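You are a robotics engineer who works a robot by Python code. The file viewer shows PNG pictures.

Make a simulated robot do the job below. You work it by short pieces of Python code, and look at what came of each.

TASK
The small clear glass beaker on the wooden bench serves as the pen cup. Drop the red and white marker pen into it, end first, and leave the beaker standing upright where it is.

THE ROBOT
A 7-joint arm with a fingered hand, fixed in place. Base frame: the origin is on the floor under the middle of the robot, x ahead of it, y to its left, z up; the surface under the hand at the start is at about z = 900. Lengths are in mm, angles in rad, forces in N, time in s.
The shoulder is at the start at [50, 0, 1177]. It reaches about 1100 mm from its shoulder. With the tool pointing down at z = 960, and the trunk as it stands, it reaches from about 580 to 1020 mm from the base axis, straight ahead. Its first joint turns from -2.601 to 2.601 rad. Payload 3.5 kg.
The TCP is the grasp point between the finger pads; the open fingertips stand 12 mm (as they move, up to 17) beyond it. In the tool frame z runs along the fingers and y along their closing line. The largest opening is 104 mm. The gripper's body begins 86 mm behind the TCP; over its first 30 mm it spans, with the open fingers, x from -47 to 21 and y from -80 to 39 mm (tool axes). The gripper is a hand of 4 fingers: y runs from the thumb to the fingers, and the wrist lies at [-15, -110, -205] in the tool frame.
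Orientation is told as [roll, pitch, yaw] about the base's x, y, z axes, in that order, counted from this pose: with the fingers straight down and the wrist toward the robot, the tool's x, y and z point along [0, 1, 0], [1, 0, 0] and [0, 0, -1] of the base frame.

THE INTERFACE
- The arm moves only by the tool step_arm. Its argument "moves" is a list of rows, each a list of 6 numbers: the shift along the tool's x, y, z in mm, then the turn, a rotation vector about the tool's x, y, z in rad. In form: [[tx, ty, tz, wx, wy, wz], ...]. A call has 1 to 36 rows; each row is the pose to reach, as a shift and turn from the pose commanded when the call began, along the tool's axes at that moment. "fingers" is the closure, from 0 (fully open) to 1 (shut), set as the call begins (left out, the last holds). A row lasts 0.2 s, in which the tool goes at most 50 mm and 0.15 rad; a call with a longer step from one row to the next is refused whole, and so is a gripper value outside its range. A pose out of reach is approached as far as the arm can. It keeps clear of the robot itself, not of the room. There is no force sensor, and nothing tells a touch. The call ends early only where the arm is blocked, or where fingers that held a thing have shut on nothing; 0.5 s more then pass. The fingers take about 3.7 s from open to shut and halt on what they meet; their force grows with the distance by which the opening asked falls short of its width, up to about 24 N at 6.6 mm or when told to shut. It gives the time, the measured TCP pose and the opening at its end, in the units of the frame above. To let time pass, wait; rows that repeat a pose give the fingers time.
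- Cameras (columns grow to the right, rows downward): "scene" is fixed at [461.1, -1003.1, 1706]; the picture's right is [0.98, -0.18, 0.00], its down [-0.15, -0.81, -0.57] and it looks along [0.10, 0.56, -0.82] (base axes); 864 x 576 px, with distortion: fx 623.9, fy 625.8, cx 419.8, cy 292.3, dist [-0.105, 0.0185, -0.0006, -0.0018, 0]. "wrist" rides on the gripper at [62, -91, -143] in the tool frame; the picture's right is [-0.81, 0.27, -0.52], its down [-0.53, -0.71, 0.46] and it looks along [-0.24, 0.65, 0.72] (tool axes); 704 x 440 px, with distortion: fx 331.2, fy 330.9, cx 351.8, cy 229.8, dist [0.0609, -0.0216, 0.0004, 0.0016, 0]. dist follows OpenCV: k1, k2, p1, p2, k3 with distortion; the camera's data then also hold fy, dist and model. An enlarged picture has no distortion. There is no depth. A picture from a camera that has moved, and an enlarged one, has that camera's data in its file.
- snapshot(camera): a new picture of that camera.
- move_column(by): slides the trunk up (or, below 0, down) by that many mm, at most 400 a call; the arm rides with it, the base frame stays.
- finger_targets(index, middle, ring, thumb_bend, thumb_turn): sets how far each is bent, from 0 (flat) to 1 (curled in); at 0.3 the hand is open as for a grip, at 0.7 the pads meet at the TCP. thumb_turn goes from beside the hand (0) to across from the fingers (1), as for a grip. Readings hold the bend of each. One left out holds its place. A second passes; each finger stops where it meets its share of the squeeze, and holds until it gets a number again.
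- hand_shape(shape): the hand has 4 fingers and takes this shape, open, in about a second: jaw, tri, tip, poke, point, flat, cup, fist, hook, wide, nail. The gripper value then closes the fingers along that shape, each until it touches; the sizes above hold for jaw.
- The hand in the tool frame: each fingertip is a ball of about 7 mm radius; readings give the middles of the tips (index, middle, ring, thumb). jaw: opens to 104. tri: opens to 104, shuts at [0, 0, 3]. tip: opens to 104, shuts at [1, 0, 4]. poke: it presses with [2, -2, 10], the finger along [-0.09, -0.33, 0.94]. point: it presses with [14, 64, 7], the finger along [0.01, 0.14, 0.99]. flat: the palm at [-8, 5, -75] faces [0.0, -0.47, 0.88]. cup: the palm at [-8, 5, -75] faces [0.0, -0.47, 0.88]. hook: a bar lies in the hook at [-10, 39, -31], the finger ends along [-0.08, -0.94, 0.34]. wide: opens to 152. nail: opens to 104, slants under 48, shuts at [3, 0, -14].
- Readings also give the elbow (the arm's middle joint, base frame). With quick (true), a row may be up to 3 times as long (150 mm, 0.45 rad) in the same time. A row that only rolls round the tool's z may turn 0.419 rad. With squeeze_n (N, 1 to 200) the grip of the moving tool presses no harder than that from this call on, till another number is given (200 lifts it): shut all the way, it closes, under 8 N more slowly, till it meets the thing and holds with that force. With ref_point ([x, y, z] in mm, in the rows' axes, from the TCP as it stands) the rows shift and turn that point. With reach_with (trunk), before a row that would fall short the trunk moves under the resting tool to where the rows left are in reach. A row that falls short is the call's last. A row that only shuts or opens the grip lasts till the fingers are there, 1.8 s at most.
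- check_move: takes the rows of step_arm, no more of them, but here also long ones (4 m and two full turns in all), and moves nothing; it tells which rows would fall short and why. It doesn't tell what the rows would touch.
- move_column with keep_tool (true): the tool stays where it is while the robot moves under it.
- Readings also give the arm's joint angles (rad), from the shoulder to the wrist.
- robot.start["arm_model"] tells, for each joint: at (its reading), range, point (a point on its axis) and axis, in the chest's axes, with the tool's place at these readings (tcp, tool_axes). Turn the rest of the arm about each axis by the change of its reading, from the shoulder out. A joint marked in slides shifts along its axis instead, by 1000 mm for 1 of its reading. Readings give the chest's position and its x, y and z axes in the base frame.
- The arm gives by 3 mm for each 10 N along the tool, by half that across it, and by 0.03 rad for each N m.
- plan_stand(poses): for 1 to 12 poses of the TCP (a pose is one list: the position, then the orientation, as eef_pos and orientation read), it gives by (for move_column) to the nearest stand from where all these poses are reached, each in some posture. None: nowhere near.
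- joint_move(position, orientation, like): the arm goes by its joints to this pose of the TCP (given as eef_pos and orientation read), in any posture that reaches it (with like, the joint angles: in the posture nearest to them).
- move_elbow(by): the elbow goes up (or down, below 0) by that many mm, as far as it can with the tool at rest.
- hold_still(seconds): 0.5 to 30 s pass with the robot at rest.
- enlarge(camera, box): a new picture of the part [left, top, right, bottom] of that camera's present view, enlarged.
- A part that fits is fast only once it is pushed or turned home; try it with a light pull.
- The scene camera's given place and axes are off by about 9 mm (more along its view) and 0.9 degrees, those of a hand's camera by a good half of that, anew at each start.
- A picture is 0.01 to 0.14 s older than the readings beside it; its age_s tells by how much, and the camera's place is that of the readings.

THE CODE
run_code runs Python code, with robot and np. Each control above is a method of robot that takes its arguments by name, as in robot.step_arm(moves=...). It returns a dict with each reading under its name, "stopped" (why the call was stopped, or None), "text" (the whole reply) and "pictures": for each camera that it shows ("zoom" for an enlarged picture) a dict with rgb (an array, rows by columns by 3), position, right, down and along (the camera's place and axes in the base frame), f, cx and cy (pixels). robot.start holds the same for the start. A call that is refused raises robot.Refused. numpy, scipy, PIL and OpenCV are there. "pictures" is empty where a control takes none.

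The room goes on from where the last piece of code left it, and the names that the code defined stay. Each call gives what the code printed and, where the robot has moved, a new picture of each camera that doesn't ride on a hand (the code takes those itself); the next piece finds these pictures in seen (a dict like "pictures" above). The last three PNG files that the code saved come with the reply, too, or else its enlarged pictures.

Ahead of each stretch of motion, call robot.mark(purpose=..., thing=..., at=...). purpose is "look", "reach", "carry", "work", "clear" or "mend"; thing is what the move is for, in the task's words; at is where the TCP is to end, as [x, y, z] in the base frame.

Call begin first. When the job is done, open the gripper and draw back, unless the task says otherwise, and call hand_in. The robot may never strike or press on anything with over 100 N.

Request:
begin()

```text
The code runs in /workdir/runs/start0.
t: 0.0
eef_pos: [434.6, -467.2, 1208.7]
orientation: [0.0, 0.001, 0.001]
opening: 103.6
shape: jaw
bend: [0.3, 0.3, 0.3, 0.3, 0.97]
fingertips: [[5.9, 58.9, 3.0], [-11.5, 59.3, 4.4], [-28.0, 59.3, 0.0], [0.4, -58.6, 1.3]]
joint angles: [1.052, 1.976, 0.108, 0.096, 0.55, -1.611, -0.925]
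elbow: [280.3, -404.3, 1376.9]
trunk travel left (down, up): [-662.0, 48.0]
chest position: [-0.5, -0.8, 1175.4]
chest axes: [[1.0, 0.0, 0.0007], [0.0, 1.0, 0.0003], [-0.0007, -0.0003, 1.0]]
at 0 s; pictures: scene
```

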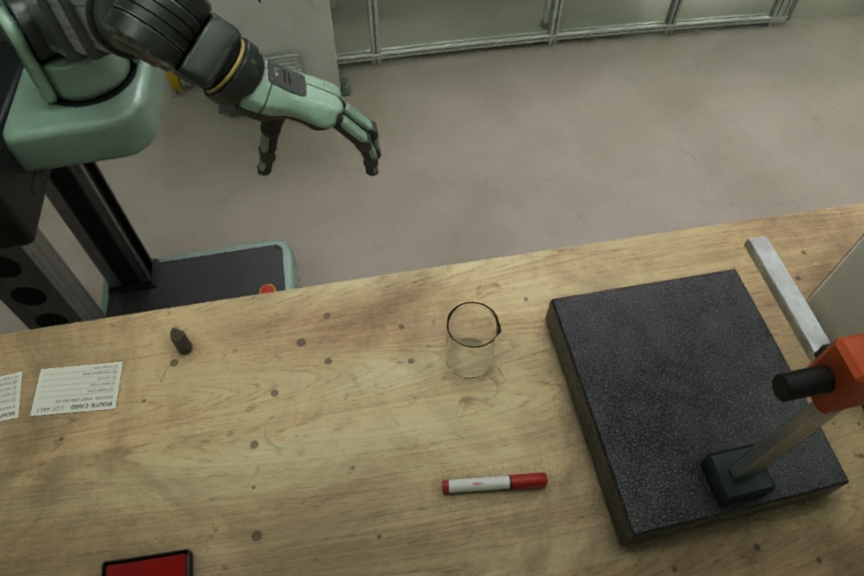

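```python
import numpy as np, cv2
from PIL import Image
s=robot.start
print(s.keys())
print(s['arm_model'])
for k,v in s['pictures'].items():
    print(k,{a:b for a,b in v.items() if a!='rgb'})
z1=robot.enlarge(camera='scene',box=[420,280,540,400])
z2=robot.enlarge(camera='scene',box=[425,440,565,530])
w=robot.snapshot(camera='wrist')
for z,n in((z1,'z1'),(z2,'z2')):
    p=z['pictures']['zoom']; print({a:b for a,b in p.items() if a!='rgb'},p['rgb'].shape)
    Image.fromarray(p['rgb']).save(n+'.png')
p=w['pictures']['wrist']; print({a:b for a,b in p.items() if a!='rgb'})
Image.fromarray(p['rgb']).save('w0.png')
```

```text
dict_keys(['stopped', 'text', 't', 'eef_pos', 'orientation', 'opening', 'shape', 'bend', 'fingertips', 'joint angles', 'elbow', 'trunk travel left (down, up)', 'chest position', 'chest axes', 'pictures', 'arm_model'])
{'at': [1.05156, 1.97554, 0.10734, 0.09669, 0.5503, -1.61094, -0.9252], 'range': [[-2.56563, 2.56563], [0.66323, 2.40855], [0.0, 0.24435], [0.0, 0.24435], [-2.86234, 2.86234], [-2.00713, 2.00713], [-3.00197, 3.00197]], 'point': [[50.7, 0.3, -129.4], [50.8, 0.4, 0.6], [227.6, -308.8, 153.1], [280.8, -401.8, 199.1], [280.8, -401.8, 199.1], [326.5, -481.6, 238.5], [365.5, -481.6, 186.5]], 'axis': [[-0.0007, -0.0003, -1.0], [-0.8682, -0.4961, 0.0008], [0.4563, -0.798, 0.3938], [0.4563, -0.798, 0.3938], [0.4563, -0.798, 0.3938], [-0.6383, -0.6019, -0.48], [0.6012, -0.0003, -0.7991]], 'slides': [False, False, True, True, False, False, False], 'tcp': [436.8, -466.7, 33.1], 'tool_axes': [[-0.0001, 1.0, -0.0004], [1.0, 0.0001, -0.0008], [-0.0008, -0.0004, -1.0]]}
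scene {'position': array([  461.1, -1003.1,  1706. ]), 'right': array([ 0.9834, -0.1815,  0.    ]), 'down': array([-0.1496, -0.8102, -0.5668]), 'along': array([ 0.1029,  0.5573, -0.8239]), 'f': 623.9, 'cx': 419.8, 'cy': 292.3, 'fy': 625.8, 'dist': array([-0.105 ,  0.0185, -0.0006, -0.0018,  0.    ]), 'model': 'radial', 'age_s': 0.029}
wrist {'position': array([ 341.7, -404.8, 1351.4]), 'right': array([ 0.2749, -0.81  ,  0.518 ]), 'down': array([-0.714 , -0.5327, -0.4543]), 'along': array([ 0.6439, -0.2449, -0.7248]), 'f': 331.2, 'cx': 351.8, 'cy': 229.8, 'fy': 330.9, 'dist': array([ 0.0609, -0.0216,  0.0004,  0.0016,  0.    ]), 'model': 'radial', 'age_s': 0.03}
{'position': array([  461.1, -1003.1,  1706. ]), 'right': array([ 0.9834, -0.1815,  0.    ]), 'down': array([-0.1496, -0.8102, -0.5668]), 'along': array([ 0.1029,  0.5573, -0.8239]), 'f': 2981.2, 'cx': 141.7, 'cy': 58.5, 'age_s': 0.029} (576, 864, 3)
{'position': array([  461.1, -1003.1,  1706. ]), 'right': array([ 0.9834, -0.1815,  0.    ]), 'down': array([-0.1496, -0.8102, -0.5668]), 'along': array([ 0.1029,  0.5573, -0.8239]), 'f': 3757.0, 'cx': -32.2, 'cy': -888.5, 'age_s': 0.029} (576, 864, 3)
{'position': array([ 341.7, -404.8, 1351.4]), 'right': array([ 0.2749, -0.81  ,  0.518 ]), 'down': array([-0.714 , -0.5327, -0.4543]), 'along': array([ 0.6439, -0.2449, -0.7248]), 'f': 331.2, 'cx': 351.8, 'cy': 229.8, 'fy': 330.9, 'dist': array([ 0.0609, -0.0216,  0.0004,  0.0016,  0.    ]), 'model': 'radial', 'age_s': 0.03}
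at 0 s; pictures: z1.png, z2.png, w0.png
```

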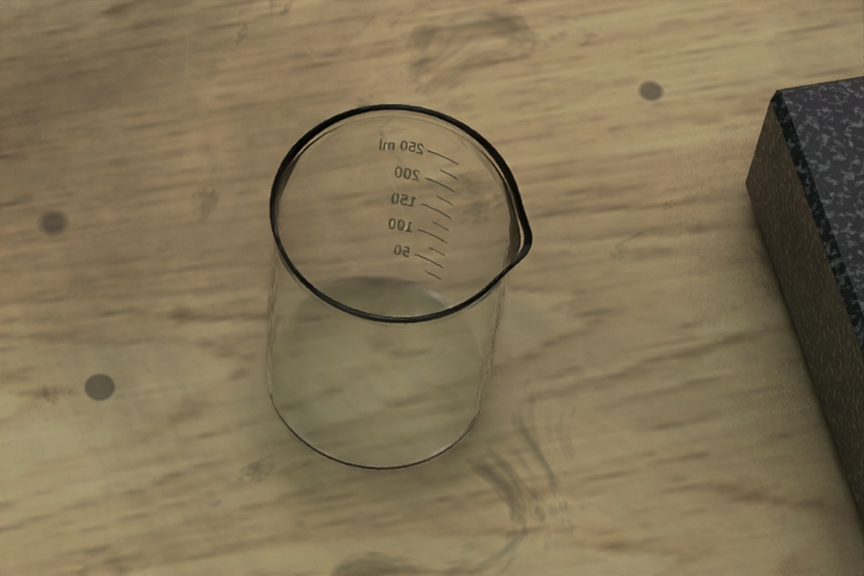

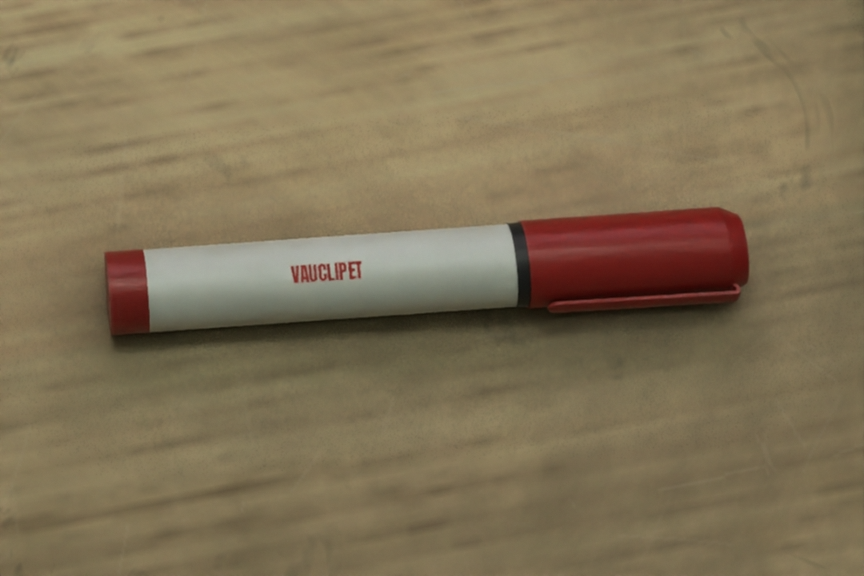

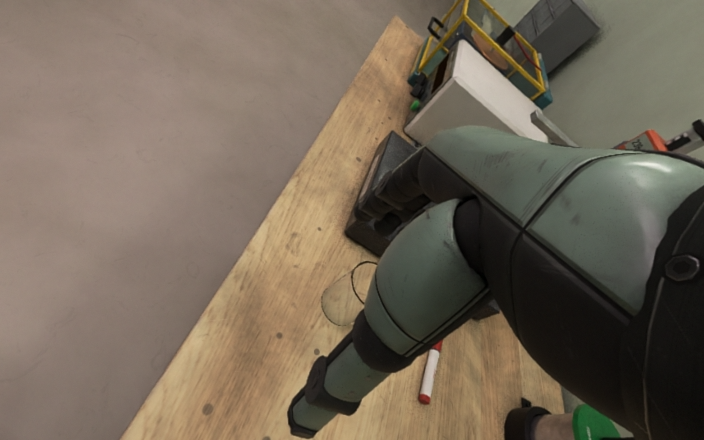

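```python
from scipy.spatial.transform import Rotation as Rot
def ray(p,u,v):
    if 'dist' in p:
        K=np.array([[p['f'],0,p['cx']],[0,p['fy'],p['cy']],[0,0,1]])
        x,y=cv2.undistortPointsIter(np.array([[[u,v]]],float),K,np.array(p['dist']),None,None,(3,50,1e-9))[0,0]
    else:
        x=(u-p['cx'])/p['f'];y=(v-p['cy'])/p['f']
    d=x*p['right']+y*p['down']+p['along']
    return np.array(p['position'],float),d/np.linalg.norm(d)
def onz(p,u,v,z):
    o,d=ray(p,u,v); return o+d*(z-o[2])/d[2]
def proj(p,X):
    X=np.atleast_2d(X)-p['position']
    c=np.stack([X@p['right'],X@p['down'],X@p['along']],1)
    K=np.array([[p['f'],0,p['cx']],[0,p.get('fy',p['f']),p['cy']],[0,0,1]])
    return cv2.projectPoints(c,np.zeros(3),np.zeros(3),K,np.array(p.get('dist',np.zeros(5)),float))[0][:,0]
def tri(*rs):
    A=np.zeros((3,3));b=np.zeros(3)
    for o,d in rs:
        M=np.eye(3)-np.outer(d,d);A+=M;b+=M@o
    X=np.linalg.solve(A,b)
    return X,[np.linalg.norm(np.cross(X-o,d)) for o,d in rs]
np.set_printoptions(precision=3,suppress=True)
S0=s['pictures']['scene'];W0=w['pictures']['wrist'];Z1=z1['pictures']['zoom'];Z2=z2['pictures']['zoom']
wz=robot.enlarge(camera='wrist',box=[260,230,500,420])['pictures']['zoom']
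print({a:b for a,b in wz.items() if a!='rgb'},wz['rgb'].shape)
Image.fromarray(wz['rgb']).save('wz.png')
sz=robot.enlarge(camera='scene',box=[230,260,620,520])['pictures']['zoom']
Image.fromarray(sz['rgb']).save('sz.png')
print(onz(Z2,108,293,909),onz(Z2,748,250,909))
print(onz(Z1,375,372,900),onz(Z1,397,213,995))
```

```text
{'position': array([ 341.7, -404.8, 1351.4]), 'right': array([ 0.275, -0.81 ,  0.518]), 'down': array([-0.714, -0.533, -0.454]), 'along': array([ 0.644, -0.245, -0.725]), 'f': 783.1, 'cx': 287.2, 'cy': -0.5, 'age_s': 0.03} (442, 704, 3)
[ 534.705 -767.904  909.   ] [ 670.652 -783.698  909.   ]
[ 610.828 -585.372  900.   ] [ 610.555 -586.662  995.   ]
at 0 s; pictures: wz.png, sz.png
```

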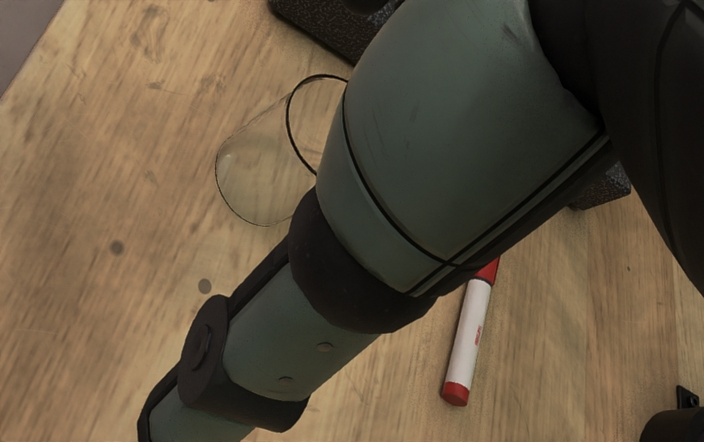

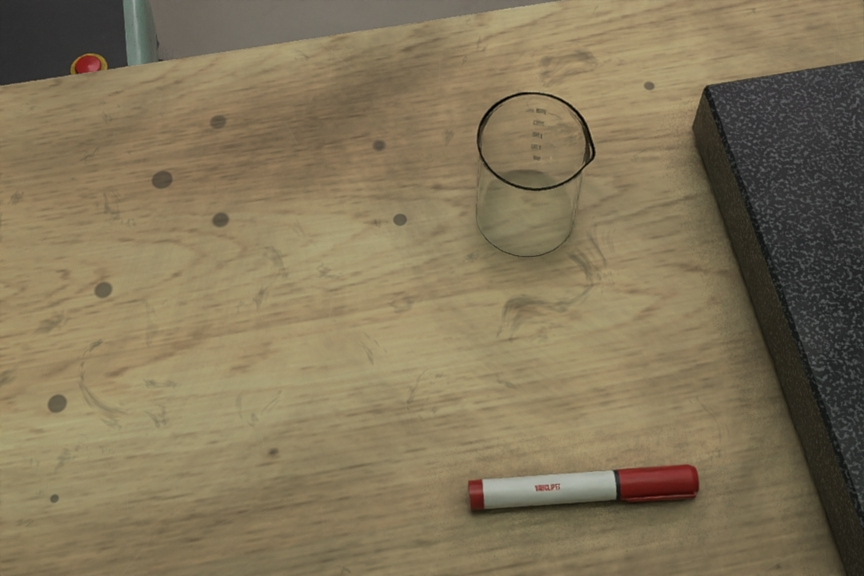

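```python
print('knotA',tri(ray(Z1,53,222),ray(wz,116.5,248)))
print('knotB',tri(ray(Z1,100,387),ray(wz,205,286)))
print('knotC',tri(ray(sz,218,122),ray(W0,208,409.5)))
print('end',tri(ray(Z2,108,293),ray(wz,453.5,398)))
print('capband',tri(ray(Z2,514,265),ray(wz,479,284)))
for n,a,b in(('A',(Z1,53,222),(wz,116.5,248)),('B',(Z1,100,387),(wz,205,286)),('C',(sz,218,122),(W0,208,409.5))):
    print(n,onz(*a,900),onz(*b,900))
print(onz(wz,453.5,398,909),onz(wz,479,284,909),onz(Z2,514,265,909))
R0=np.array([[0,1,0],[1,0,0],[0,0,-1.]]).T
def Rof(o): return Rot.from_euler('xyz',o).as_matrix()@R0
def oof(R): return Rot.from_matrix(R@R0.T).as_euler('xyz')
tips=np.array(s['eef_pos'])+np.array(s['fingertips'])@Rof(s['orientation']).T
hz=robot.enlarge(camera='scene',box=[210,50,420,190])['pictures']['zoom']
im=hz['rgb'].copy()
for u,v in proj(hz,tips): cv2.circle(im,(int(u),int(v)),4,(255,0,0),1)
Image.fromarray(im).save('hz.png')
```

```text
knotA (array([ 516.242, -513.766,  892.907]), [np.float64(7.582404785617267), np.float64(7.582404785617263)])
knotB (array([ 520.613, -574.998,  893.652]), [np.float64(7.496434456726336), np.float64(7.496434456726162)])
knotC (array([ 406.219, -473.742,  894.699]), [np.float64(7.698309757624238), np.float64(7.698309757624242)])
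end (array([ 528.439, -768.395,  903.187]), [np.float64(7.046690869814892), np.float64(7.046690869814982)])
capband (array([ 615.168, -778.766,  902.563]), [np.float64(7.17167806885812), np.float64(7.171678068858184)])
A [ 522.787 -514.528  900.   ] [ 506.01 -513.93  900.  ]
B [ 527.173 -575.198  900.   ] [ 510.644 -574.194  900.   ]
C [ 413.97  -475.082  900.   ] [ 397.995 -474.512  900.   ]
[ 518.948 -764.581  909.   ] [ 603.689 -774.049  909.   ] [ 620.782 -777.75   909.   ]
at 0 s; pictures: hz.png
```

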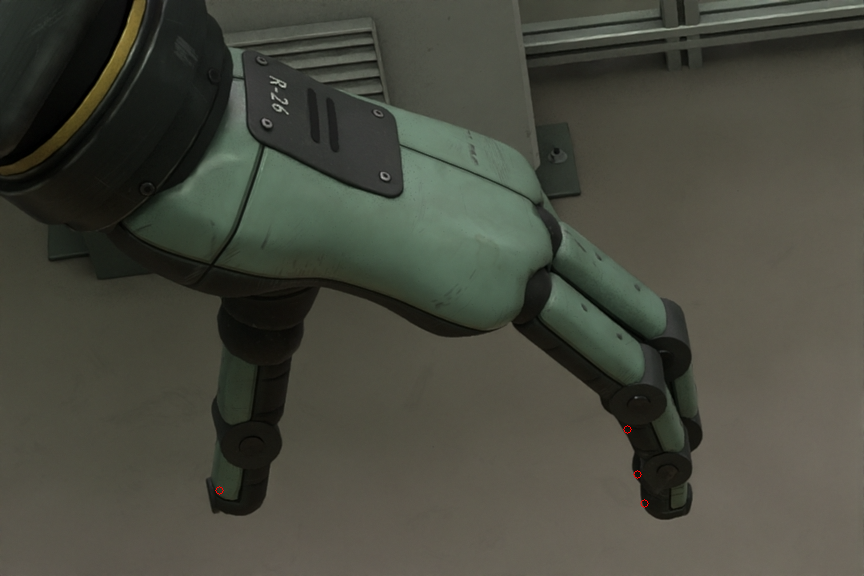

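```python
from scipy.spatial.transform import Slerp
from scipy.optimize import least_squares
AM=s['arm_model']
def fk(q,st):
    T=np.eye(4); pts=[]
    for i in range(7):
        a=np.array(AM['axis'][i]);a=a/np.linalg.norm(a);p=np.array(AM['point'][i]);d=q[i]-AM['at'][i]
        pts.append(T[:3,:3]@p+T[:3,3])
        M=np.eye(4)
        if AM['slides'][i]: M[:3,3]=a*d*1000
        else:
            M[:3,:3]=Rot.from_rotvec(a*d).as_matrix();M[:3,3]=p-M[:3,:3]@p
        T=T@M
    C=np.array(st['chest axes']).T;c=np.array(st['chest position'])
    return C@(T[:3,:3]@np.array(AM['tcp'])+T[:3,3])+c, C@T[:3,:3]@np.array(AM['tool_axes']).T, np.array(pts)@C.T+c
def ik(P,R,q0,st):
    def f(q):
        p,r,_=fk(q,st); return np.r_[(p-P)/200,Rot.from_matrix(r@R.T).as_rotvec(),(q[2]-q[3])*.1]
    return least_squares(f,q0).x
def rows(P0,Rc,poses):
    return [[float(v) for v in np.r_[Rc.T@(np.array(P)-P0),Rot.from_matrix(Rc.T@R).as_rotvec()]] for P,R in poses]
Pc=np.array(s['eef_pos']);Rc=Rof(s['orientation'])
yaw=-np.pi/2-0.115
Rg=Rof([0,0,yaw]); Pg=np.array([610,-777,912.])
q=ik(Pg,Rg,np.array(s['joint angles']),s);print('grasp',q)
def Rup(az):
    x=np.array([0,0,1.]);z=np.array([np.cos(az),np.sin(az),0]);return np.stack([x,np.cross(z,x),z],1)
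for az in(-0.115,-0.3,-0.5,-0.7,-0.9):
    print(az,ik(np.array([603,-585,1110]),Rup(az),q,s),ik(np.array([603,-585,1025]),Rup(az),q,s),Rot.from_matrix(Rup(az)@Rg.T).magnitude())
def ease(n): 
    t=np.arange(1,n+1)/n; return 0.5-0.5*np.cos(np.pi*t)
def bez(pts,t):
    pts=[np.array(p,float) for p in pts]
    while len(pts)>1: pts=[a*(1-t)+b*t for a,b in zip(pts[:-1],pts[1:])]
    return pts[0]
def slerp(Ra,Rb,t): return Ra@Rot.from_rotvec(Rot.from_matrix(Ra.T@Rb).as_rotvec()*t).as_matrix()
Ppre=np.array([610,-777,975.])
poses=[(bez([Pc,[520,-620,1200],[610,-777,1120],Ppre],t),slerp(Rc,Rg,t)) for t in ease(20)]
mv=rows(Pc,Rc,poses)
print(np.linalg.norm(np.diff(np.array(mv)[:,:3],axis=0),axis=1).max(),np.linalg.norm(np.diff(np.array(mv)[:,3:],axis=0),axis=1).max())
print(robot.check_move(moves=mv)['text'])
print('plate',onz(S0,546,320,897),onz(S0,620,545,897),'gauge base',onz(S0,738,470,980))
```

```text
grasp [ 0.873  1.503  0.235  0.235 -0.517 -1.085  0.96 ]
-0.115 [ 0.895  1.431  0.092  0.092  2.368 -0.193 -0.806] [ 0.895  1.291  0.101  0.101  2.685 -0.31  -1.133] 1.5707963267948966
-0.3 [0.821 1.43  0.089 0.089 0.728 0.187 0.851] [0.821 1.288 0.097 0.097 0.422 0.308 1.167] 1.5793283049931348
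-0.5 [ 0.74   1.431  0.091  0.091 -1.884 -0.427  3.484] [ 0.74   1.29   0.1    0.1   -2.144 -0.488  3.773] 1.6074052872293423
-0.7 [ 0.667  1.435  0.1    0.1   -1.737 -0.69   3.355] [ 0.667  1.298  0.109  0.109 -1.893 -0.723  3.56 ] 1.65403637763627
-0.9 [ 0.606  1.441  0.114  0.114 -1.665 -0.945  3.301] [ 0.606  1.31   0.122  0.122 -1.757 -0.964  3.461] 1.717629241007046
37.61082968248722 0.1319365579150742
every row is in reach
fingertips at the last pose, as now bent (base frame): [[610.0, -835.0, 973.0], [593.0, -834.0, 972.0], [577.0, -832.0, 976.0], [618.0, -718.0, 974.0]]
plate [ 743.39 -541.69  897.  ] [ 740.767 -881.16   897.   ] gauge base [ 886.566 -840.955  980.   ]
at 0 s; pictures: scene
```

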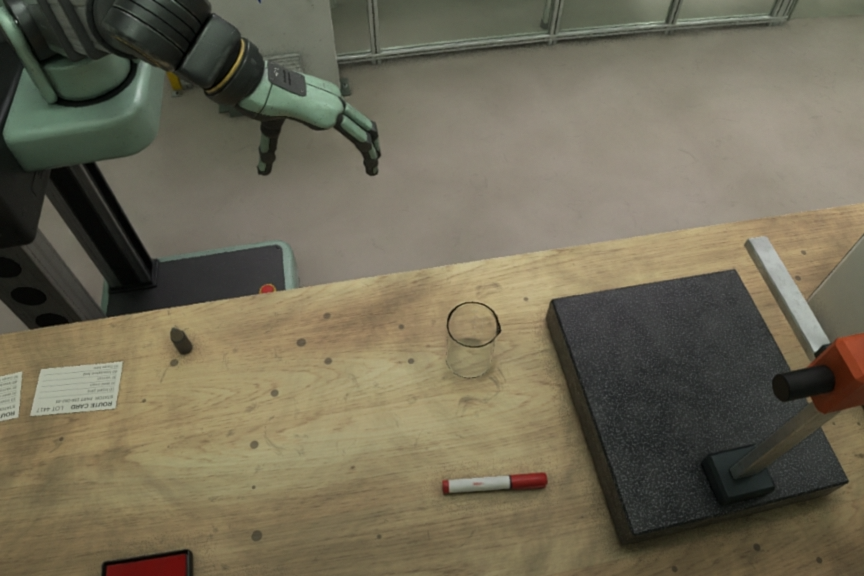

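```python
def zoom(cam,box,name=None):
    p=robot.enlarge(camera=cam,box=[int(b) for b in box])['pictures']['zoom']
    if name: Image.fromarray(p['rgb']).save(name+'.png')
    return p
W0a=zoom('wrist',[160,260,448,440],'W0a')
W0b=zoom('wrist',[300,260,588,440])
W0c=zoom('wrist',[220,130,476,290])
W0t=zoom('wrist',[260,360,388,440],'W0t')
W0k=zoom('wrist',[290,250,418,330])
S0a=zoom('scene',[200,280,644,576])
S0b=zoom('scene',[380,376,680,576])
S0h=zoom('scene',[245,95,395,195],'S0h')
```

```text
at 0 s; pictures: W0a.png, W0t.png, S0h.png
```

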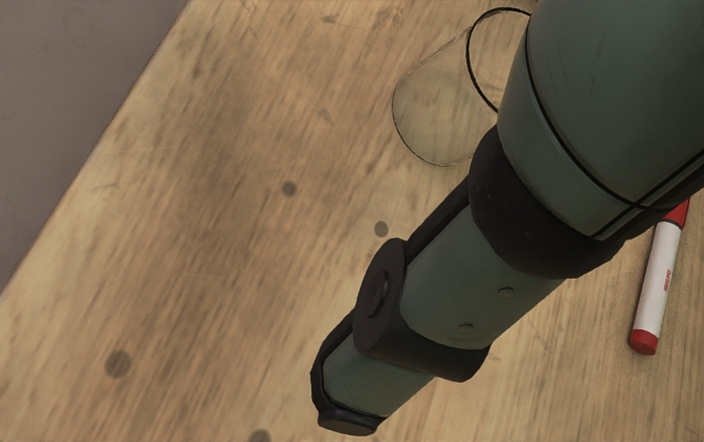

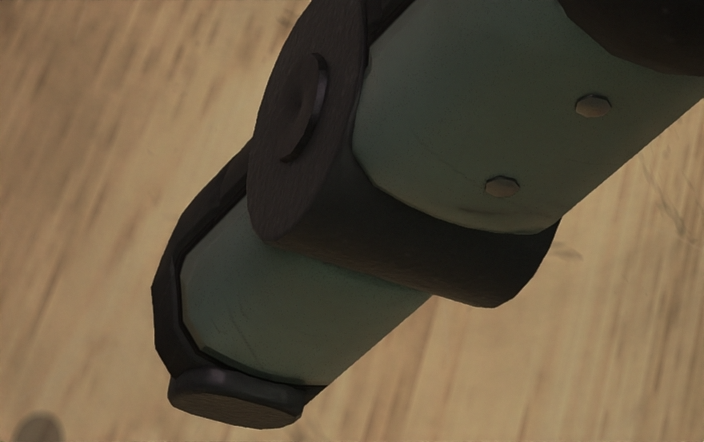

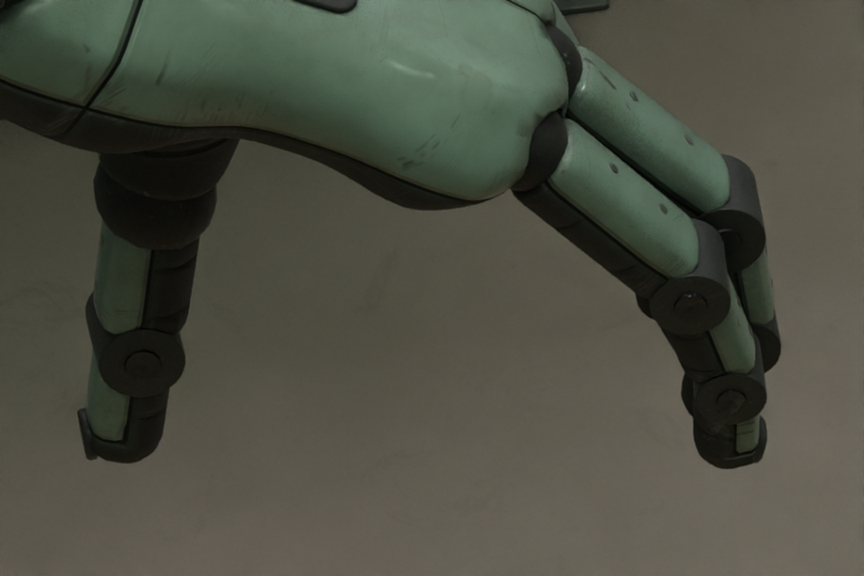

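```python
robot.mark(purpose='reach',thing='red and white marker pen',at=[610,-777,975])
r=robot.hand_shape(shape='tri');print(r['text'])
r1=robot.step_arm(moves=mv,fingers=0.55);print(r1['text'])
Pc,Rc=poses[-1]
W1=robot.snapshot(camera='wrist')['pictures']['wrist'];Image.fromarray(W1['rgb']).save('W1.png')
S1=robot.snapshot(camera='scene')['pictures']['scene']
S1h=zoom('scene',[380,360,680,560],'S1h')
```

```text
t: 0.9
eef_pos: [435.0, -467.3, 1208.9]
orientation: [0.0, -0.001, 0.001]
opening: 102.1
shape: tri
bend: [0.31, 0.3, 0.92, 0.3, 0.97]
fingertips: [[8.9, 57.2, 3.4], [-8.6, 59.2, 4.4], [-25.0, -7.1, -50.6], [0.4, -58.6, 1.3]]
joint angles: [1.051, 1.976, 0.108, 0.096, 0.552, -1.611, -0.925]
elbow: [280.3, -404.3, 1376.9]
trunk travel left (down, up): [-662.0, 48.0]
chest position: [-0.5, -0.8, 1175.4]
chest axes: [[1.0, 0.0, 0.0007], [0.0, 1.0, 0.0003], [-0.0007, -0.0003, 1.0]]
t: 6.0
eef_pos: [611.6, -776.8, 975.3]
orientation: [0.005, 0.001, -1.684]
opening: 47.1
shape: tri
bend: [0.52, 0.52, 0.95, 0.51, 1.0]
fingertips: [[9.3, 30.4, 4.5], [-9.2, 31.1, 3.5], [-25.1, -6.9, -54.7], [0.3, -32.0, 2.7]]
joint angles: [0.873, 1.576, 0.237, 0.23, -0.496, -1.147, 0.92]
elbow: [545.5, -588.3, 1183.7]
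joints allow a turn about the tool's z of: [0.0, -1.222]
trunk travel left (down, up): [-662.0, 48.0]
chest position: [-0.1, -1.2, 1175.4]
chest axes: [[1.0, 0.0, 0.0003], [0.0, 1.0, 0.0006], [-0.0003, -0.0006, 1.0]]
at 6 s; pictures: scene, W1.png, S1h.png
```

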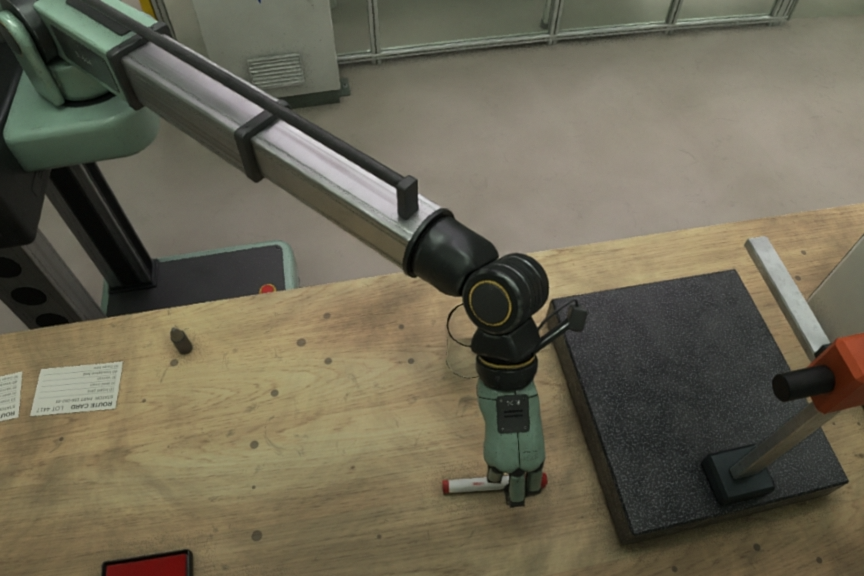

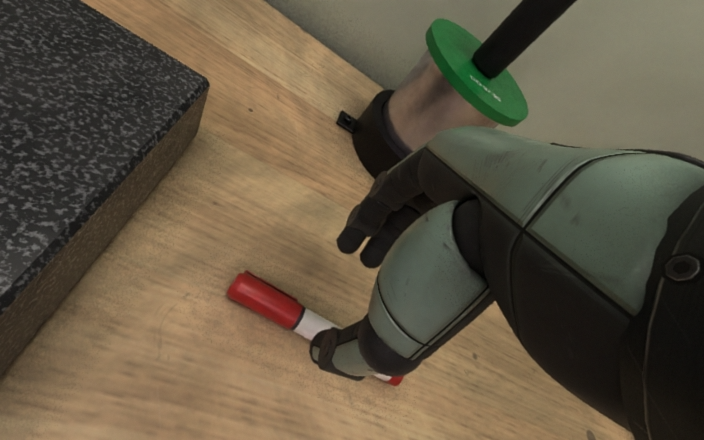

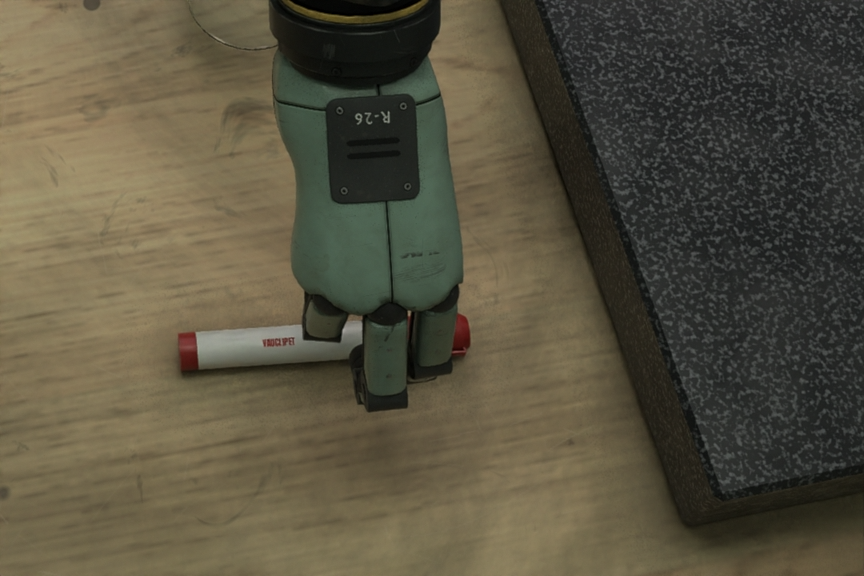

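```python
W1a=zoom('wrist',[200,215,440,400])
W1b=zoom('wrist',[100,40,400,240],'W1b')
W1c=zoom('wrist',[380,290,620,440],'W1c')
W1f=zoom('wrist',[300,200,428,280])
R1=Rof(r1['orientation']);P1=np.array(r1['eef_pos'])
tips1=P1+np.array(r1['fingertips'])@R1.T
im=W1a['rgb'].copy()
for (u,v),t in zip(proj(W1a,tips1),tips1): cv2.circle(im,(int(u),int(v)),int(7*W1a['f']/((t-W1a['position'])@W1a['along'])),(0,255,255),1)
Image.fromarray(im).save('W1a.png')
print(W1a['position'],W1a['f'])
```

```text
[ 682.  -694.1 1119.1] 801.0
at 6 s; pictures: W1b.png, W1c.png, W1a.png
```

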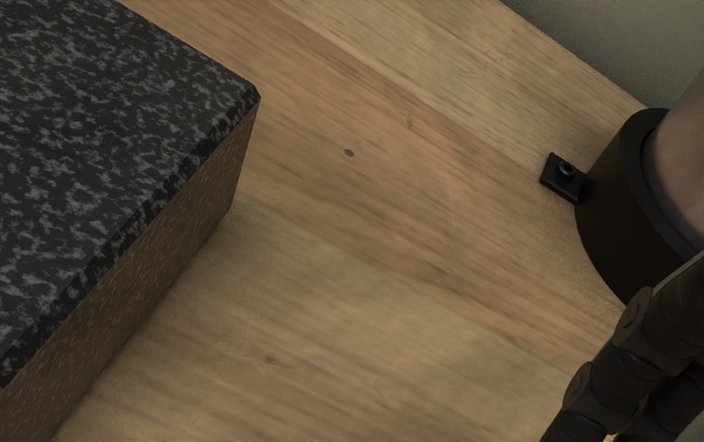

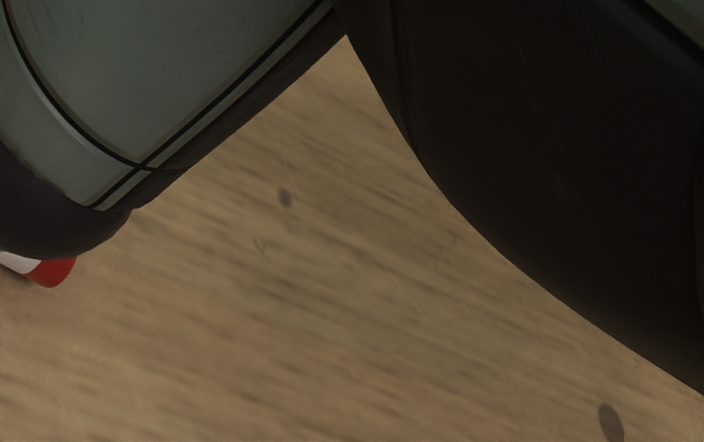

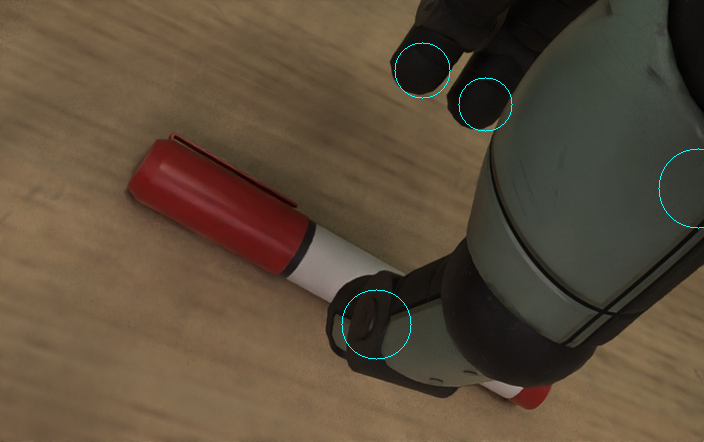

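```python
def ortho(p,z,x0=250,x1=850,y0=-1000,y1=-430,res=0.75):
    xs=np.arange(x0,x1,res);ys=np.arange(y1,y0,-res)
    X,Y=np.meshgrid(xs,ys);Q=np.stack([X,Y,np.full_like(X,z)],-1)-p['position']
    a=Q@p['right']/(Q@p['along']);b=Q@p['down']/(Q@p['along'])
    if 'dist' in p:
        k1,k2,p1,p2,_=p['dist'];r2=a*a+b*b;f=1+k1*r2+k2*r2*r2
        a,b=a*f+2*p1*a*b+p2*(r2+2*a*a),b*f+p1*(r2+2*b*b)+2*p2*a*b
        a[r2>2]=99
    return cv2.remap(p['rgb'],(a*p['f']+p['cx']).astype('f4'),(b*p.get('fy',p['f'])+p['cy']).astype('f4'),cv2.INTER_CUBIC)
for p,n in((S0,'oS'),(W0,'oW0'),(W1,'oW1')):
    o=ortho(p,897); o=np.clip((o.astype(float)-60)*1.8,0,255).astype('u1');Image.fromarray(o).save(n+'.png')
print(onz(W1c,285,198,897),onz(sz,273,452,897))
print(onz(W1c,611,423,897),onz(sz,57,403,897))
print(onz(W1b,270,360,897),onz(S1h,570,442,897))
```

```text
[ 436.279 -815.066  897.   ] [ 423.345 -717.054  897.   ]
[ 281.7   -787.657  897.   ] [ 294.756 -661.773  897.   ]
[ 698.102 -841.221  897.   ] [ 703.846 -837.509  897.   ]
at 6 s; pictures: oS.png, oW0.png, oW1.png
```

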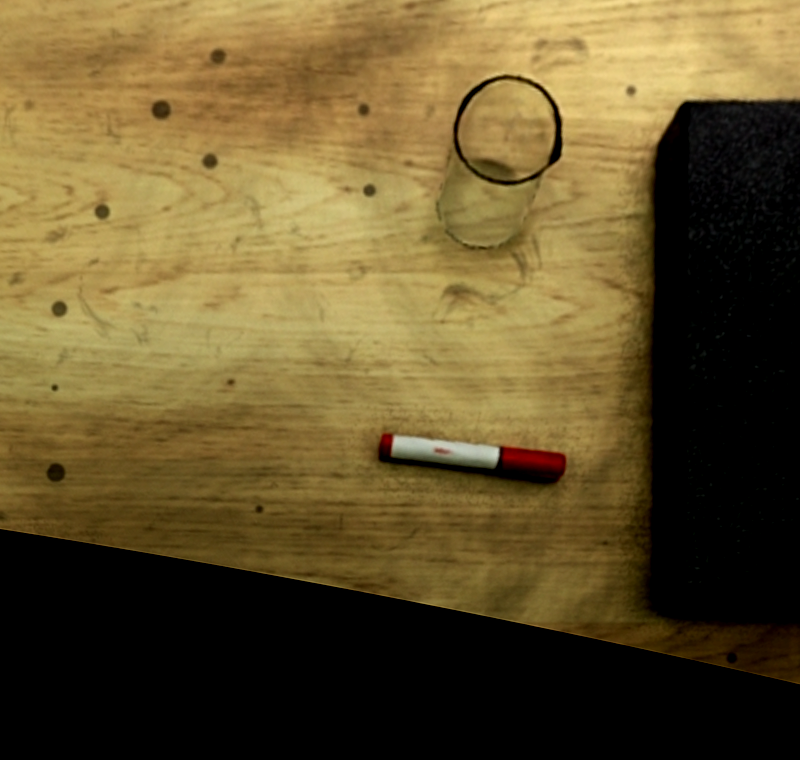

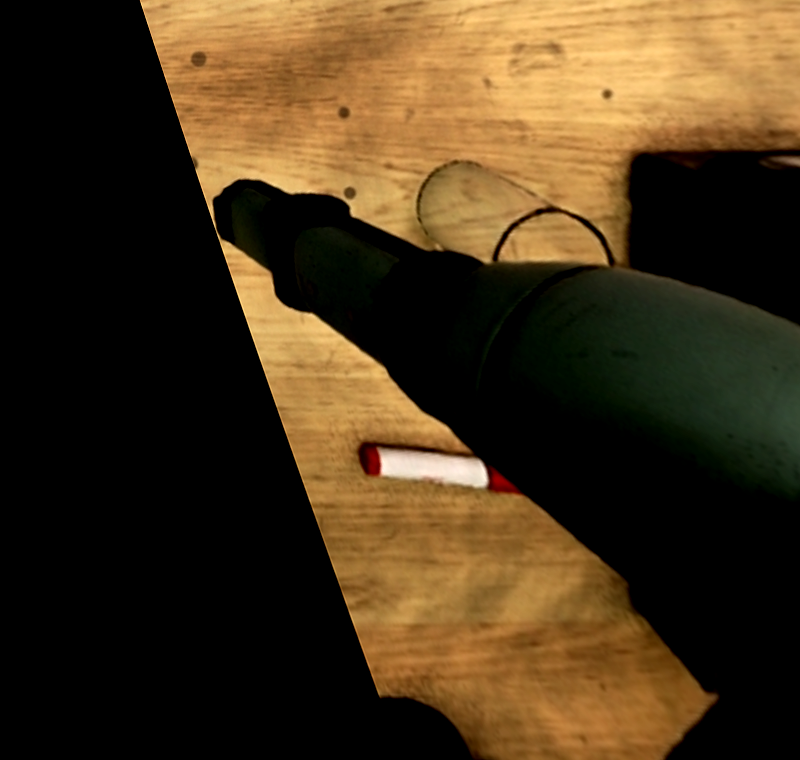

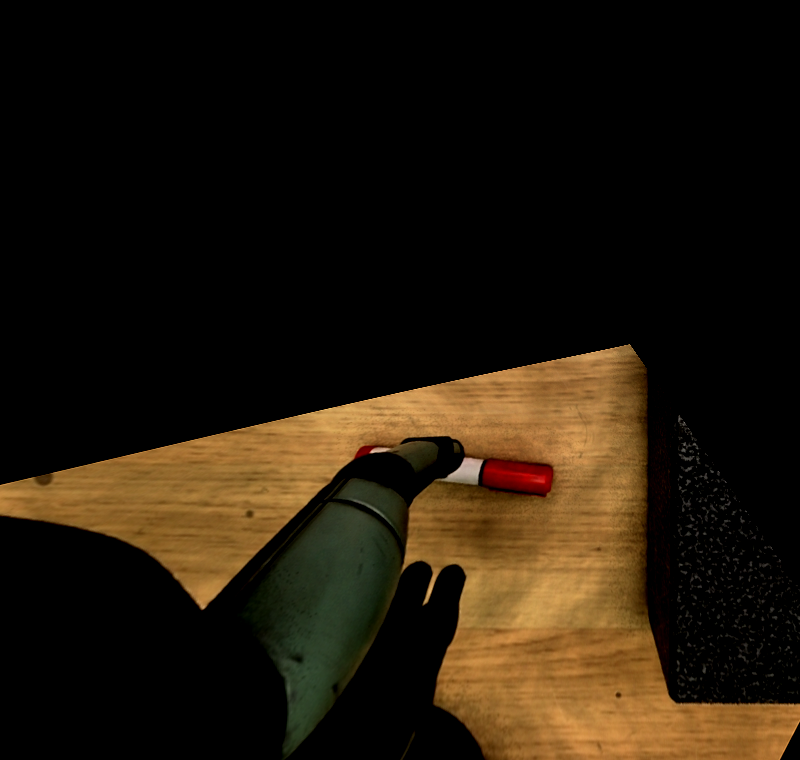

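```python
def opx(p,u,v): 
    a=proj(p,[250+u*.75,-430-v*.75,897])[0]; return (p,a[0],a[1])
def corr(p,e):
    B=np.stack([p['right'],p['down'],p['along']],1)
    q=dict(p);q['position']=p['position']+B@e[:3]
    B2=B@Rot.from_rotvec(e[3:6]).as_matrix();q['right'],q['down'],q['along']=B2.T
    return q
isS=lambda p: p['position'][2]>1700
tab=[[(Z1,53,222),(W0a,289,188.5)],[(Z1,100,387),(W0a,381,228.5)],[(sz,218,122),(W0a,117.5,363.5)],[(Z1,651,91),opx(W0,607,94)],
 [opx(S0,259.3,509),(W1c,285,198)],[opx(S0,56,472),(W1c,611.5,424)],[(S1h,570,442),(W1b,270,360)]]
mk=[[(Z2,512,265),(W1a,300,251),(wz,479.5,284)],[(Z2,147,290.5),(wz,457,388)],[(Z2,745,250),(W1a,143,166)]]
P0=np.array(s['eef_pos']);Rs=Rof(s['orientation'])
scr=[((261,59),(403,105)),((267,124),(339,110)),((379,113),(408,186)),((386,176),(344,190))]
known=[(W1a,tips1[0],(419,68),1.0),(W1a,tips1[1],(478,102),1.0),(S0h,tips[3],(130,432),1.5),(S0h,tips[2],(725,440),1.5)]
def unpack(x): return x[:6],x[6:12],x[12],x[13:27].reshape(-1,2),x[27:33].reshape(-1,2),x[33:45].reshape(-1,3),x[45:51],x[51:57]
def cam(p,x):
    es,ew,_,_,_,_,e0,e1=unpack(x)
    return corr(p,es) if isS(p) else corr(p,ew+(e0 if p['position'][2]>1300 else e1))
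def res(x):
    es,ew,zt,T,M,Sc,e0,e1=unpack(x);o=[]
    def ad(p,X,uv,sig):
        c=cam(p,x);d=(np.array(X)-c['position'])@c['along'];o.extend((proj(c,X)[0]-uv)*d/p['f']/sig)
    for t,obs in zip(T,tab):
        for p,u,v in obs: ad(p,[*t,zt],(u,v),0.5)
    for t,obs,sg in zip(M,mk,(0.6,0.6,1.2)):
        for p,u,v in obs: ad(p,[*t,zt+9],(u,v),sg)
    for t,(a,b) in zip(Sc,scr):
        ad(hz,P0+Rs@t,a,0.7);ad(S1h,P1+R1@t,b,0.7)
    for p,X,uv,sg in known: ad(p,X,uv,sg)
    o.extend(es/np.array([5,5,8,.01,.01,.01]));o.extend(ew/np.array([3,3,4,.006,.006,.006]))
    o.extend(e0/np.array([.5,.5,.5,.0015,.0015,.0015]));o.extend(e1/np.array([.5,.5,.5,.0015,.0015,.0015]))
    return np.array(o)
x0=np.r_[np.zeros(12),897,np.ravel([onz(*o[0],897)[:2] for o in tab]),np.ravel([onz(*o[0],906)[:2] for o in mk]),np.ravel([[-10,-30,-130]]*4),np.zeros(12)]
sol=least_squares(res,x0,x_scale='jac');X=sol.x
sd=np.sqrt(np.diag(np.linalg.inv(sol.jac.T@sol.jac)))
for a,b in zip(unpack(X),unpack(sd)): print(a,'+-',b)
print(sol.fun.round(1))
ES,EW,ZT=unpack(X)[:3]
Z2c=corr(Z2,ES);Z1c=corr(Z1,ES)
A=onz(Z2c,110,293,ZT+9);B=onz(Z2c,745,250,ZT+9);print('ends',A,B,np.linalg.norm(A-B),np.arctan2(*(B-A)[1::-1]))
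print('dia',82*((A-Z2c['position'])@Z2c['along'])/Z2['f'])
```

```text
[ 2.961 -3.5   -3.305 -0.007 -0.012  0.003] +- [2.642 3.084 1.656 0.004 0.004 0.003]
[0.178 1.863 1.524 0.009 0.009 0.001] +- [1.064 1.079 1.364 0.003 0.003 0.003]
899.7551455773452 +- 1.7013829595542709
[[ 513.371 -516.963]
 [ 518.002 -577.393]
 [ 404.278 -476.859]
 [ 712.629 -503.464]
 [ 436.334 -815.283]
 [ 282.991 -787.772]
 [ 695.301 -840.564]] +- [[0.949 0.875]
 [0.85  0.822]
 [1.009 0.943]
 [1.32  1.221]
 [1.085 0.764]
 [1.455 0.938]
 [0.924 1.278]]
[[ 612.493 -779.998]
 [ 534.36  -771.357]
 [ 661.595 -785.619]] +- [[0.825 0.944]
 [0.88  0.89 ]
 [1.113 1.314]]
[[  -0.804  -24.119 -136.16 ]
 [ -25.201  -23.995 -135.6  ]
 [  -0.571    0.894 -117.205]
 [ -25.04     0.764 -117.086]] +- [[1.15  1.082 1.748]
 [1.119 1.028 1.813]
 [1.154 1.066 1.743]
 [1.124 1.013 1.807]]
[ 0.166 -0.267  0.091  0.002  0.001 -0.   ] +- [0.482 0.49  0.484 0.001 0.001 0.001]
[-0.161  0.319 -0.067 -0.001 -0.     0.001] +- [0.475 0.483 0.484 0.001 0.001 0.001]
[ 0.   0.3 -0.2 -0.1 -0.2 -0.1  0.1 -0.1  0.4 -0.2 -0.   0.4 -0.2 -0.3
  0.4 -0.1  0.3  0.1  0.2  0.1  0.   0.4 -0.2  0.4  0.3  0.1  0.1  0.4
  0.  -0.1 -0.1 -0.2 -0.3  0.1 -0.9  0.3  0.3 -0.9 -0.5 -0.2 -0.3 -0.5
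  0.3  0.1  0.  -0.3  0.2  0.1  0.  -0.2  0.1  0.   0.  -0.1  0.   0.
  0.  -0.  -0.8  0.   0.2  0.3 -0.3 -0.9  0.1  0.1  0.6 -0.7 -0.4 -0.7
 -1.2  0.3  0.1  0.6  0.4  1.6  1.4  0.1  0.3 -0.5  0.2  1.1  0.4 -0.3
 -0.3  0.6 -0.1 -0.7 -0.1  0.3]
ends [ 527.088 -770.444  908.755] [ 662.118 -785.971  908.755] 135.91972294089646 -0.11448913905078979
dia 17.420706837216297
at 6 s; pictures: none, as the robot has not moved
```

```python
Pg=np.array([602.8,-779.0,912.5])
robot.mark(purpose='reach',thing='red and white marker pen',at=Pg.tolist())
poses=[(bez([P1,Pg+[0,0,30],Pg],t),slerp(R1,Rg,t)) for t in ease(7)]
r=robot.step_arm(moves=rows(P1,R1,poses),fingers=0.65);print(r['text'])
if r['stopped'] is None and np.linalg.norm(np.array(r['eef_pos'])-Pg)<3:
    r2=robot.step_arm(moves=[[0,0,0,0,0,0]],fingers=1.0,squeeze_n=12);print(r2['text'])
W2=zoom('wrist',[220,190,460,340],'W2')
S2=zoom('scene',[425,440,575,540],'S2')
```

```text
t: 7.9
eef_pos: [601.4, -777.9, 912.5]
orientation: [-0.005, 0.004, -1.683]
opening: 36.4
shape: tri
bend: [0.56, 0.56, 0.95, 0.56, 1.0]
fingertips: [[8.4, 24.9, 3.9], [-8.3, 25.1, 3.8], [-25.1, -6.9, -54.7], [0.7, -24.4, 2.9]]
joint angles: [0.881, 1.506, 0.237, 0.23, -0.511, -1.087, 0.946]
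elbow: [537.1, -592.9, 1125.1]
joints allow a turn about the tool's z of: [0.0, -1.222]
trunk travel left (down, up): [-662.0, 48.0]
chest position: [-0.1, -1.2, 1175.4]
chest axes: [[1.0, 0.0, 0.0004], [0.0, 1.0, 0.0006], [-0.0004, -0.0006, 1.0]]
t: 9.9
eef_pos: [601.3, -777.7, 912.2]
orientation: [-0.005, 0.004, -1.683]
opening: 12.8
shape: tri
bend: [0.66, 0.67, 0.99, 0.64, 1.0]
fingertips: [[9.0, 11.4, 4.6], [-8.7, 12.4, 3.4], [-24.3, -6.9, -61.0], [1.2, -15.4, 2.5]]
joint angles: [0.881, 1.504, 0.237, 0.23, -0.513, -1.087, 0.946]
elbow: [539.6, -586.9, 1124.5]
joints allow a turn about the tool's z of: [0.0, -1.222]
trunk travel left (down, up): [-662.0, 48.0]
chest position: [-0.1, -1.2, 1175.4]
chest axes: [[1.0, 0.0, 0.0003], [0.0, 1.0, 0.0007], [-0.0003, -0.0007, 1.0]]
at 10 s; pictures: scene, W2.png, S2.png
```

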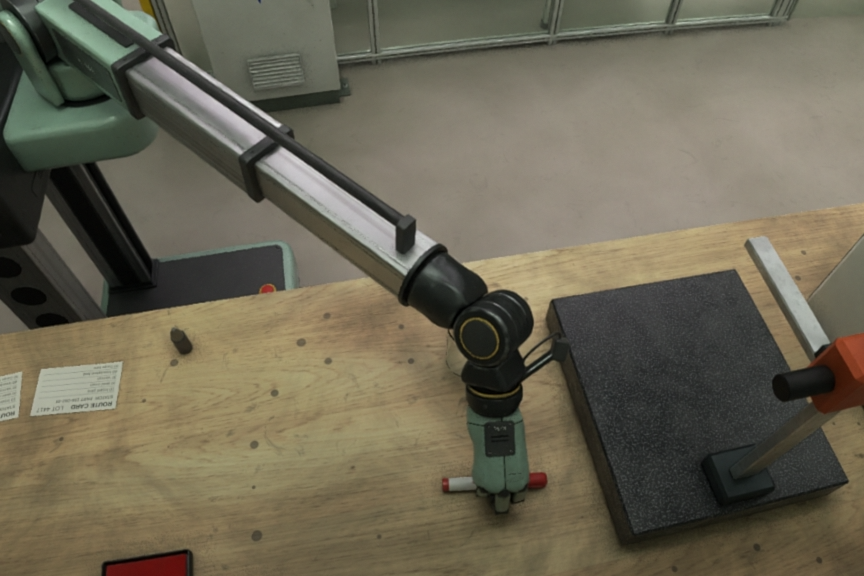

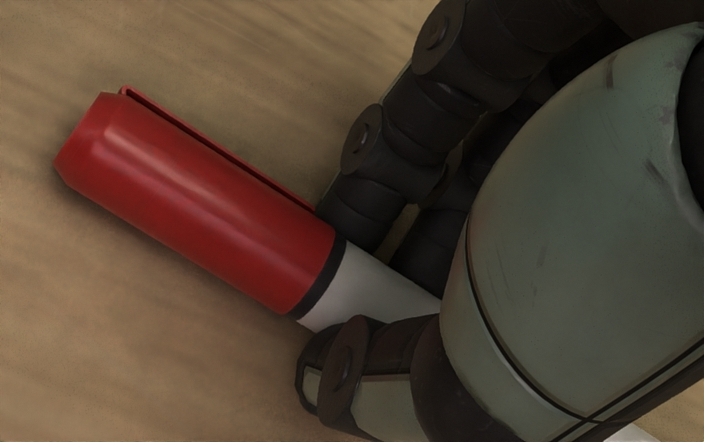

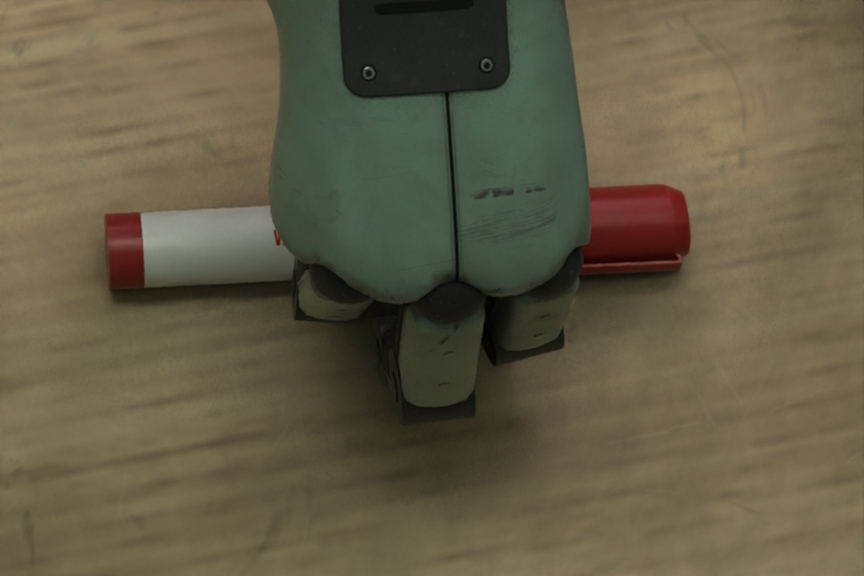

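```python
def darkpts(p,mask_fn,thr):
    g=p['rgb'].astype(float).mean(2);vv,uu=np.nonzero(g<thr);k=mask_fn(uu,vv);return np.stack([uu[k],vv[k]],1)
pa=darkpts(Z1,lambda u,v:(u>260)&(u<500)&(v>95)&(v<330)&(((u-397)/126.)**2+((v-213)/108.)**2>0.85),38)[::10]
pb=darkpts(wz,lambda u,v:(u>280)&(v>70)&(v<170)&(u<345-(v-75)*0.36),60)[::2]
wzc=cam(wz,X)
ra=[ray(Z1c,*a) for a in pa];rb=[ray(wzc,*a) for a in pb]
def f(c): return [np.linalg.norm((o+d*(c[2]-o[2])/d[2])[:2]-c[:2])-c[3] for o,d in ra+rb]
so=least_squares(f,[603,-587,995,35],loss='soft_l1');BK=so.x;print('rim',BK,len(ra),len(rb),np.std(so.fun))
print('base',onz(Z1c,375,372,ZT+1))
P2=np.array(r2['eef_pos']);R2=Rof(r2['orientation']);q2=np.array(r2['joint angles'])
sph=[([-76,-2,3],10),([-40,-2,3],10),([60,-2,3],11),([0,0,0],25),([-25,25,-45],25),([-12,10,-85],42),([-12,-35,-115],42),([-15,-70,-155],42),([-15,-110,-205],55),([-15,-150,-257],60),([62,-91,-143],25)]
def clear(P,R):
    m=1e9;mt=1e9
    for c,rr in sph:
        x=P+R@np.array(c);dr=max(np.linalg.norm(x[:2]-BK[:2])-BK[3]-6,0);dz=max(x[2]-BK[2],0)
        m=min(m,np.hypot(dr,dz)-rr);mt=min(mt,x[2]-rr-900)
    return m,mt
def sm(t): t=np.clip(t,0,1);return t*t*(3-2*t)
def carry(az,n=22):
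    Re=Rup(az);Pe=np.r_[BK[:2],1100]-Re@np.array([0,-2,3.])
    ps=[]
    for i,t in enumerate(ease(n)):
        ps.append((bez([P2,P2+[0,0,150],[602,-690,1135],Pe],t),slerp(R2,Re,sm((i+1-3)/(n-3)))))
    return ps
for az in(0.2,0.35,0.5):
    q=q2;Q=[]
    ps=carry(az)
    for P,R in ps: q=ik(P,R,q,r2);Q.append(q)
    Q=np.array(Q);print(az,'end',Q[-1],'min q6',np.abs(Q[:,5]).min(),'max dq',np.abs(np.diff(Q,axis=0)).max(0),'clear',min(clear(*p)[0] for p in ps))
    print('  low',ik(ps[-1][0]-[0,0,70],ps[-1][1],q,r2))
```

```text
rim [ 602.511 -587.202  993.281   34.589] 278 210 0.6568231366427425
base [ 601.644 -588.404  900.755]
0.2 end [ 1.012  1.424  0.111  0.111  1.797 -0.583 -0.269] min q6 0.5449833091764721 max dq [0.017 0.034 0.011 0.011 0.22  0.065 0.154] clear 20.71873891724863
  low [ 1.012  1.315  0.118  0.118  1.95  -0.616 -0.454]
0.35 end [ 1.05   1.43   0.124  0.124  1.719 -0.765 -0.204] min q6 0.7083256470705218 max dq [0.02  0.034 0.01  0.01  0.194 0.048 0.121] clear 20.71873891724863
  low [ 1.05   1.325  0.13   0.13   1.825 -0.786 -0.351]
0.5 end [ 1.078  1.436  0.138  0.138  1.67  -0.939 -0.167] min q6 0.8508479129688278 max dq [0.022 0.033 0.009 0.009 0.182 0.033 0.102] clear 20.71873891724863
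  low [ 1.078  1.336  0.145  0.145  1.742 -0.953 -0.29 ]
at 10 s; pictures: none, as the robot has not moved
```

```python
AZ=0.25
ps=carry(AZ,20);mv=rows(P2,R2,ps)
print(np.linalg.norm(np.diff(np.array(mv)[:,3:],axis=0),axis=1).max(),[round(clear(*p)[0]) for p in ps])
c=robot.check_move(moves=mv)['text'];print(c)
if c.startswith('every row is in reach'):
    robot.mark(purpose='carry',thing='red and white marker pen',at=ps[-1][0].tolist())
    r3=robot.step_arm(moves=mv);print(r3['text'])
    W3=robot.snapshot(camera='wrist')['pictures']['wrist'];Image.fromarray(W3['rgb']).save('W3.png')
    W3z=zoom('wrist',[220,190,460,340],'W3z')
    S3=zoom('scene',[350,215,620,395],'S3')
```

```text
0.1416639034562268 [69, 74, 84, 93, 103, 114, 109, 105, 102, 100, 87, 72, 57, 43, 34, 29, 26, 23, 21, 21]
every row is in reach
fingertips at the last pose, as now bent (base frame): [[609.0, -601.0, 1109.0], [608.0, -601.0, 1091.0], [541.0, -599.0, 1075.0], [601.0, -575.0, 1101.0]]
t: 14.3
eef_pos: [600.5, -590.7, 1099.3]
orientation: [1.572, -0.008, -1.326]
opening: 12.2
shape: tri
bend: [0.66, 0.67, 1.0, 0.64, 1.0]
fingertips: [[7.2, 12.1, 3.9], [-9.3, 12.2, 4.1], [-25.1, -4.8, -66.2], [1.2, -15.4, 2.5]]
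joint angles: [1.021, 1.426, 0.119, 0.112, 1.777, -0.635, -0.258]
elbow: [321.4, -449.8, 1100.4]
joints allow a turn about the tool's z of: [2.967, -2.793]
trunk travel left (down, up): [-662.0, 48.0]
chest position: [-0.4, -0.9, 1175.4]
chest axes: [[1.0, 0.0, 0.0006], [0.0, 1.0, 0.0005], [-0.0006, -0.0005, 1.0]]
at 14 s; pictures: scene, W3.png, W3z.png, S3.png
```

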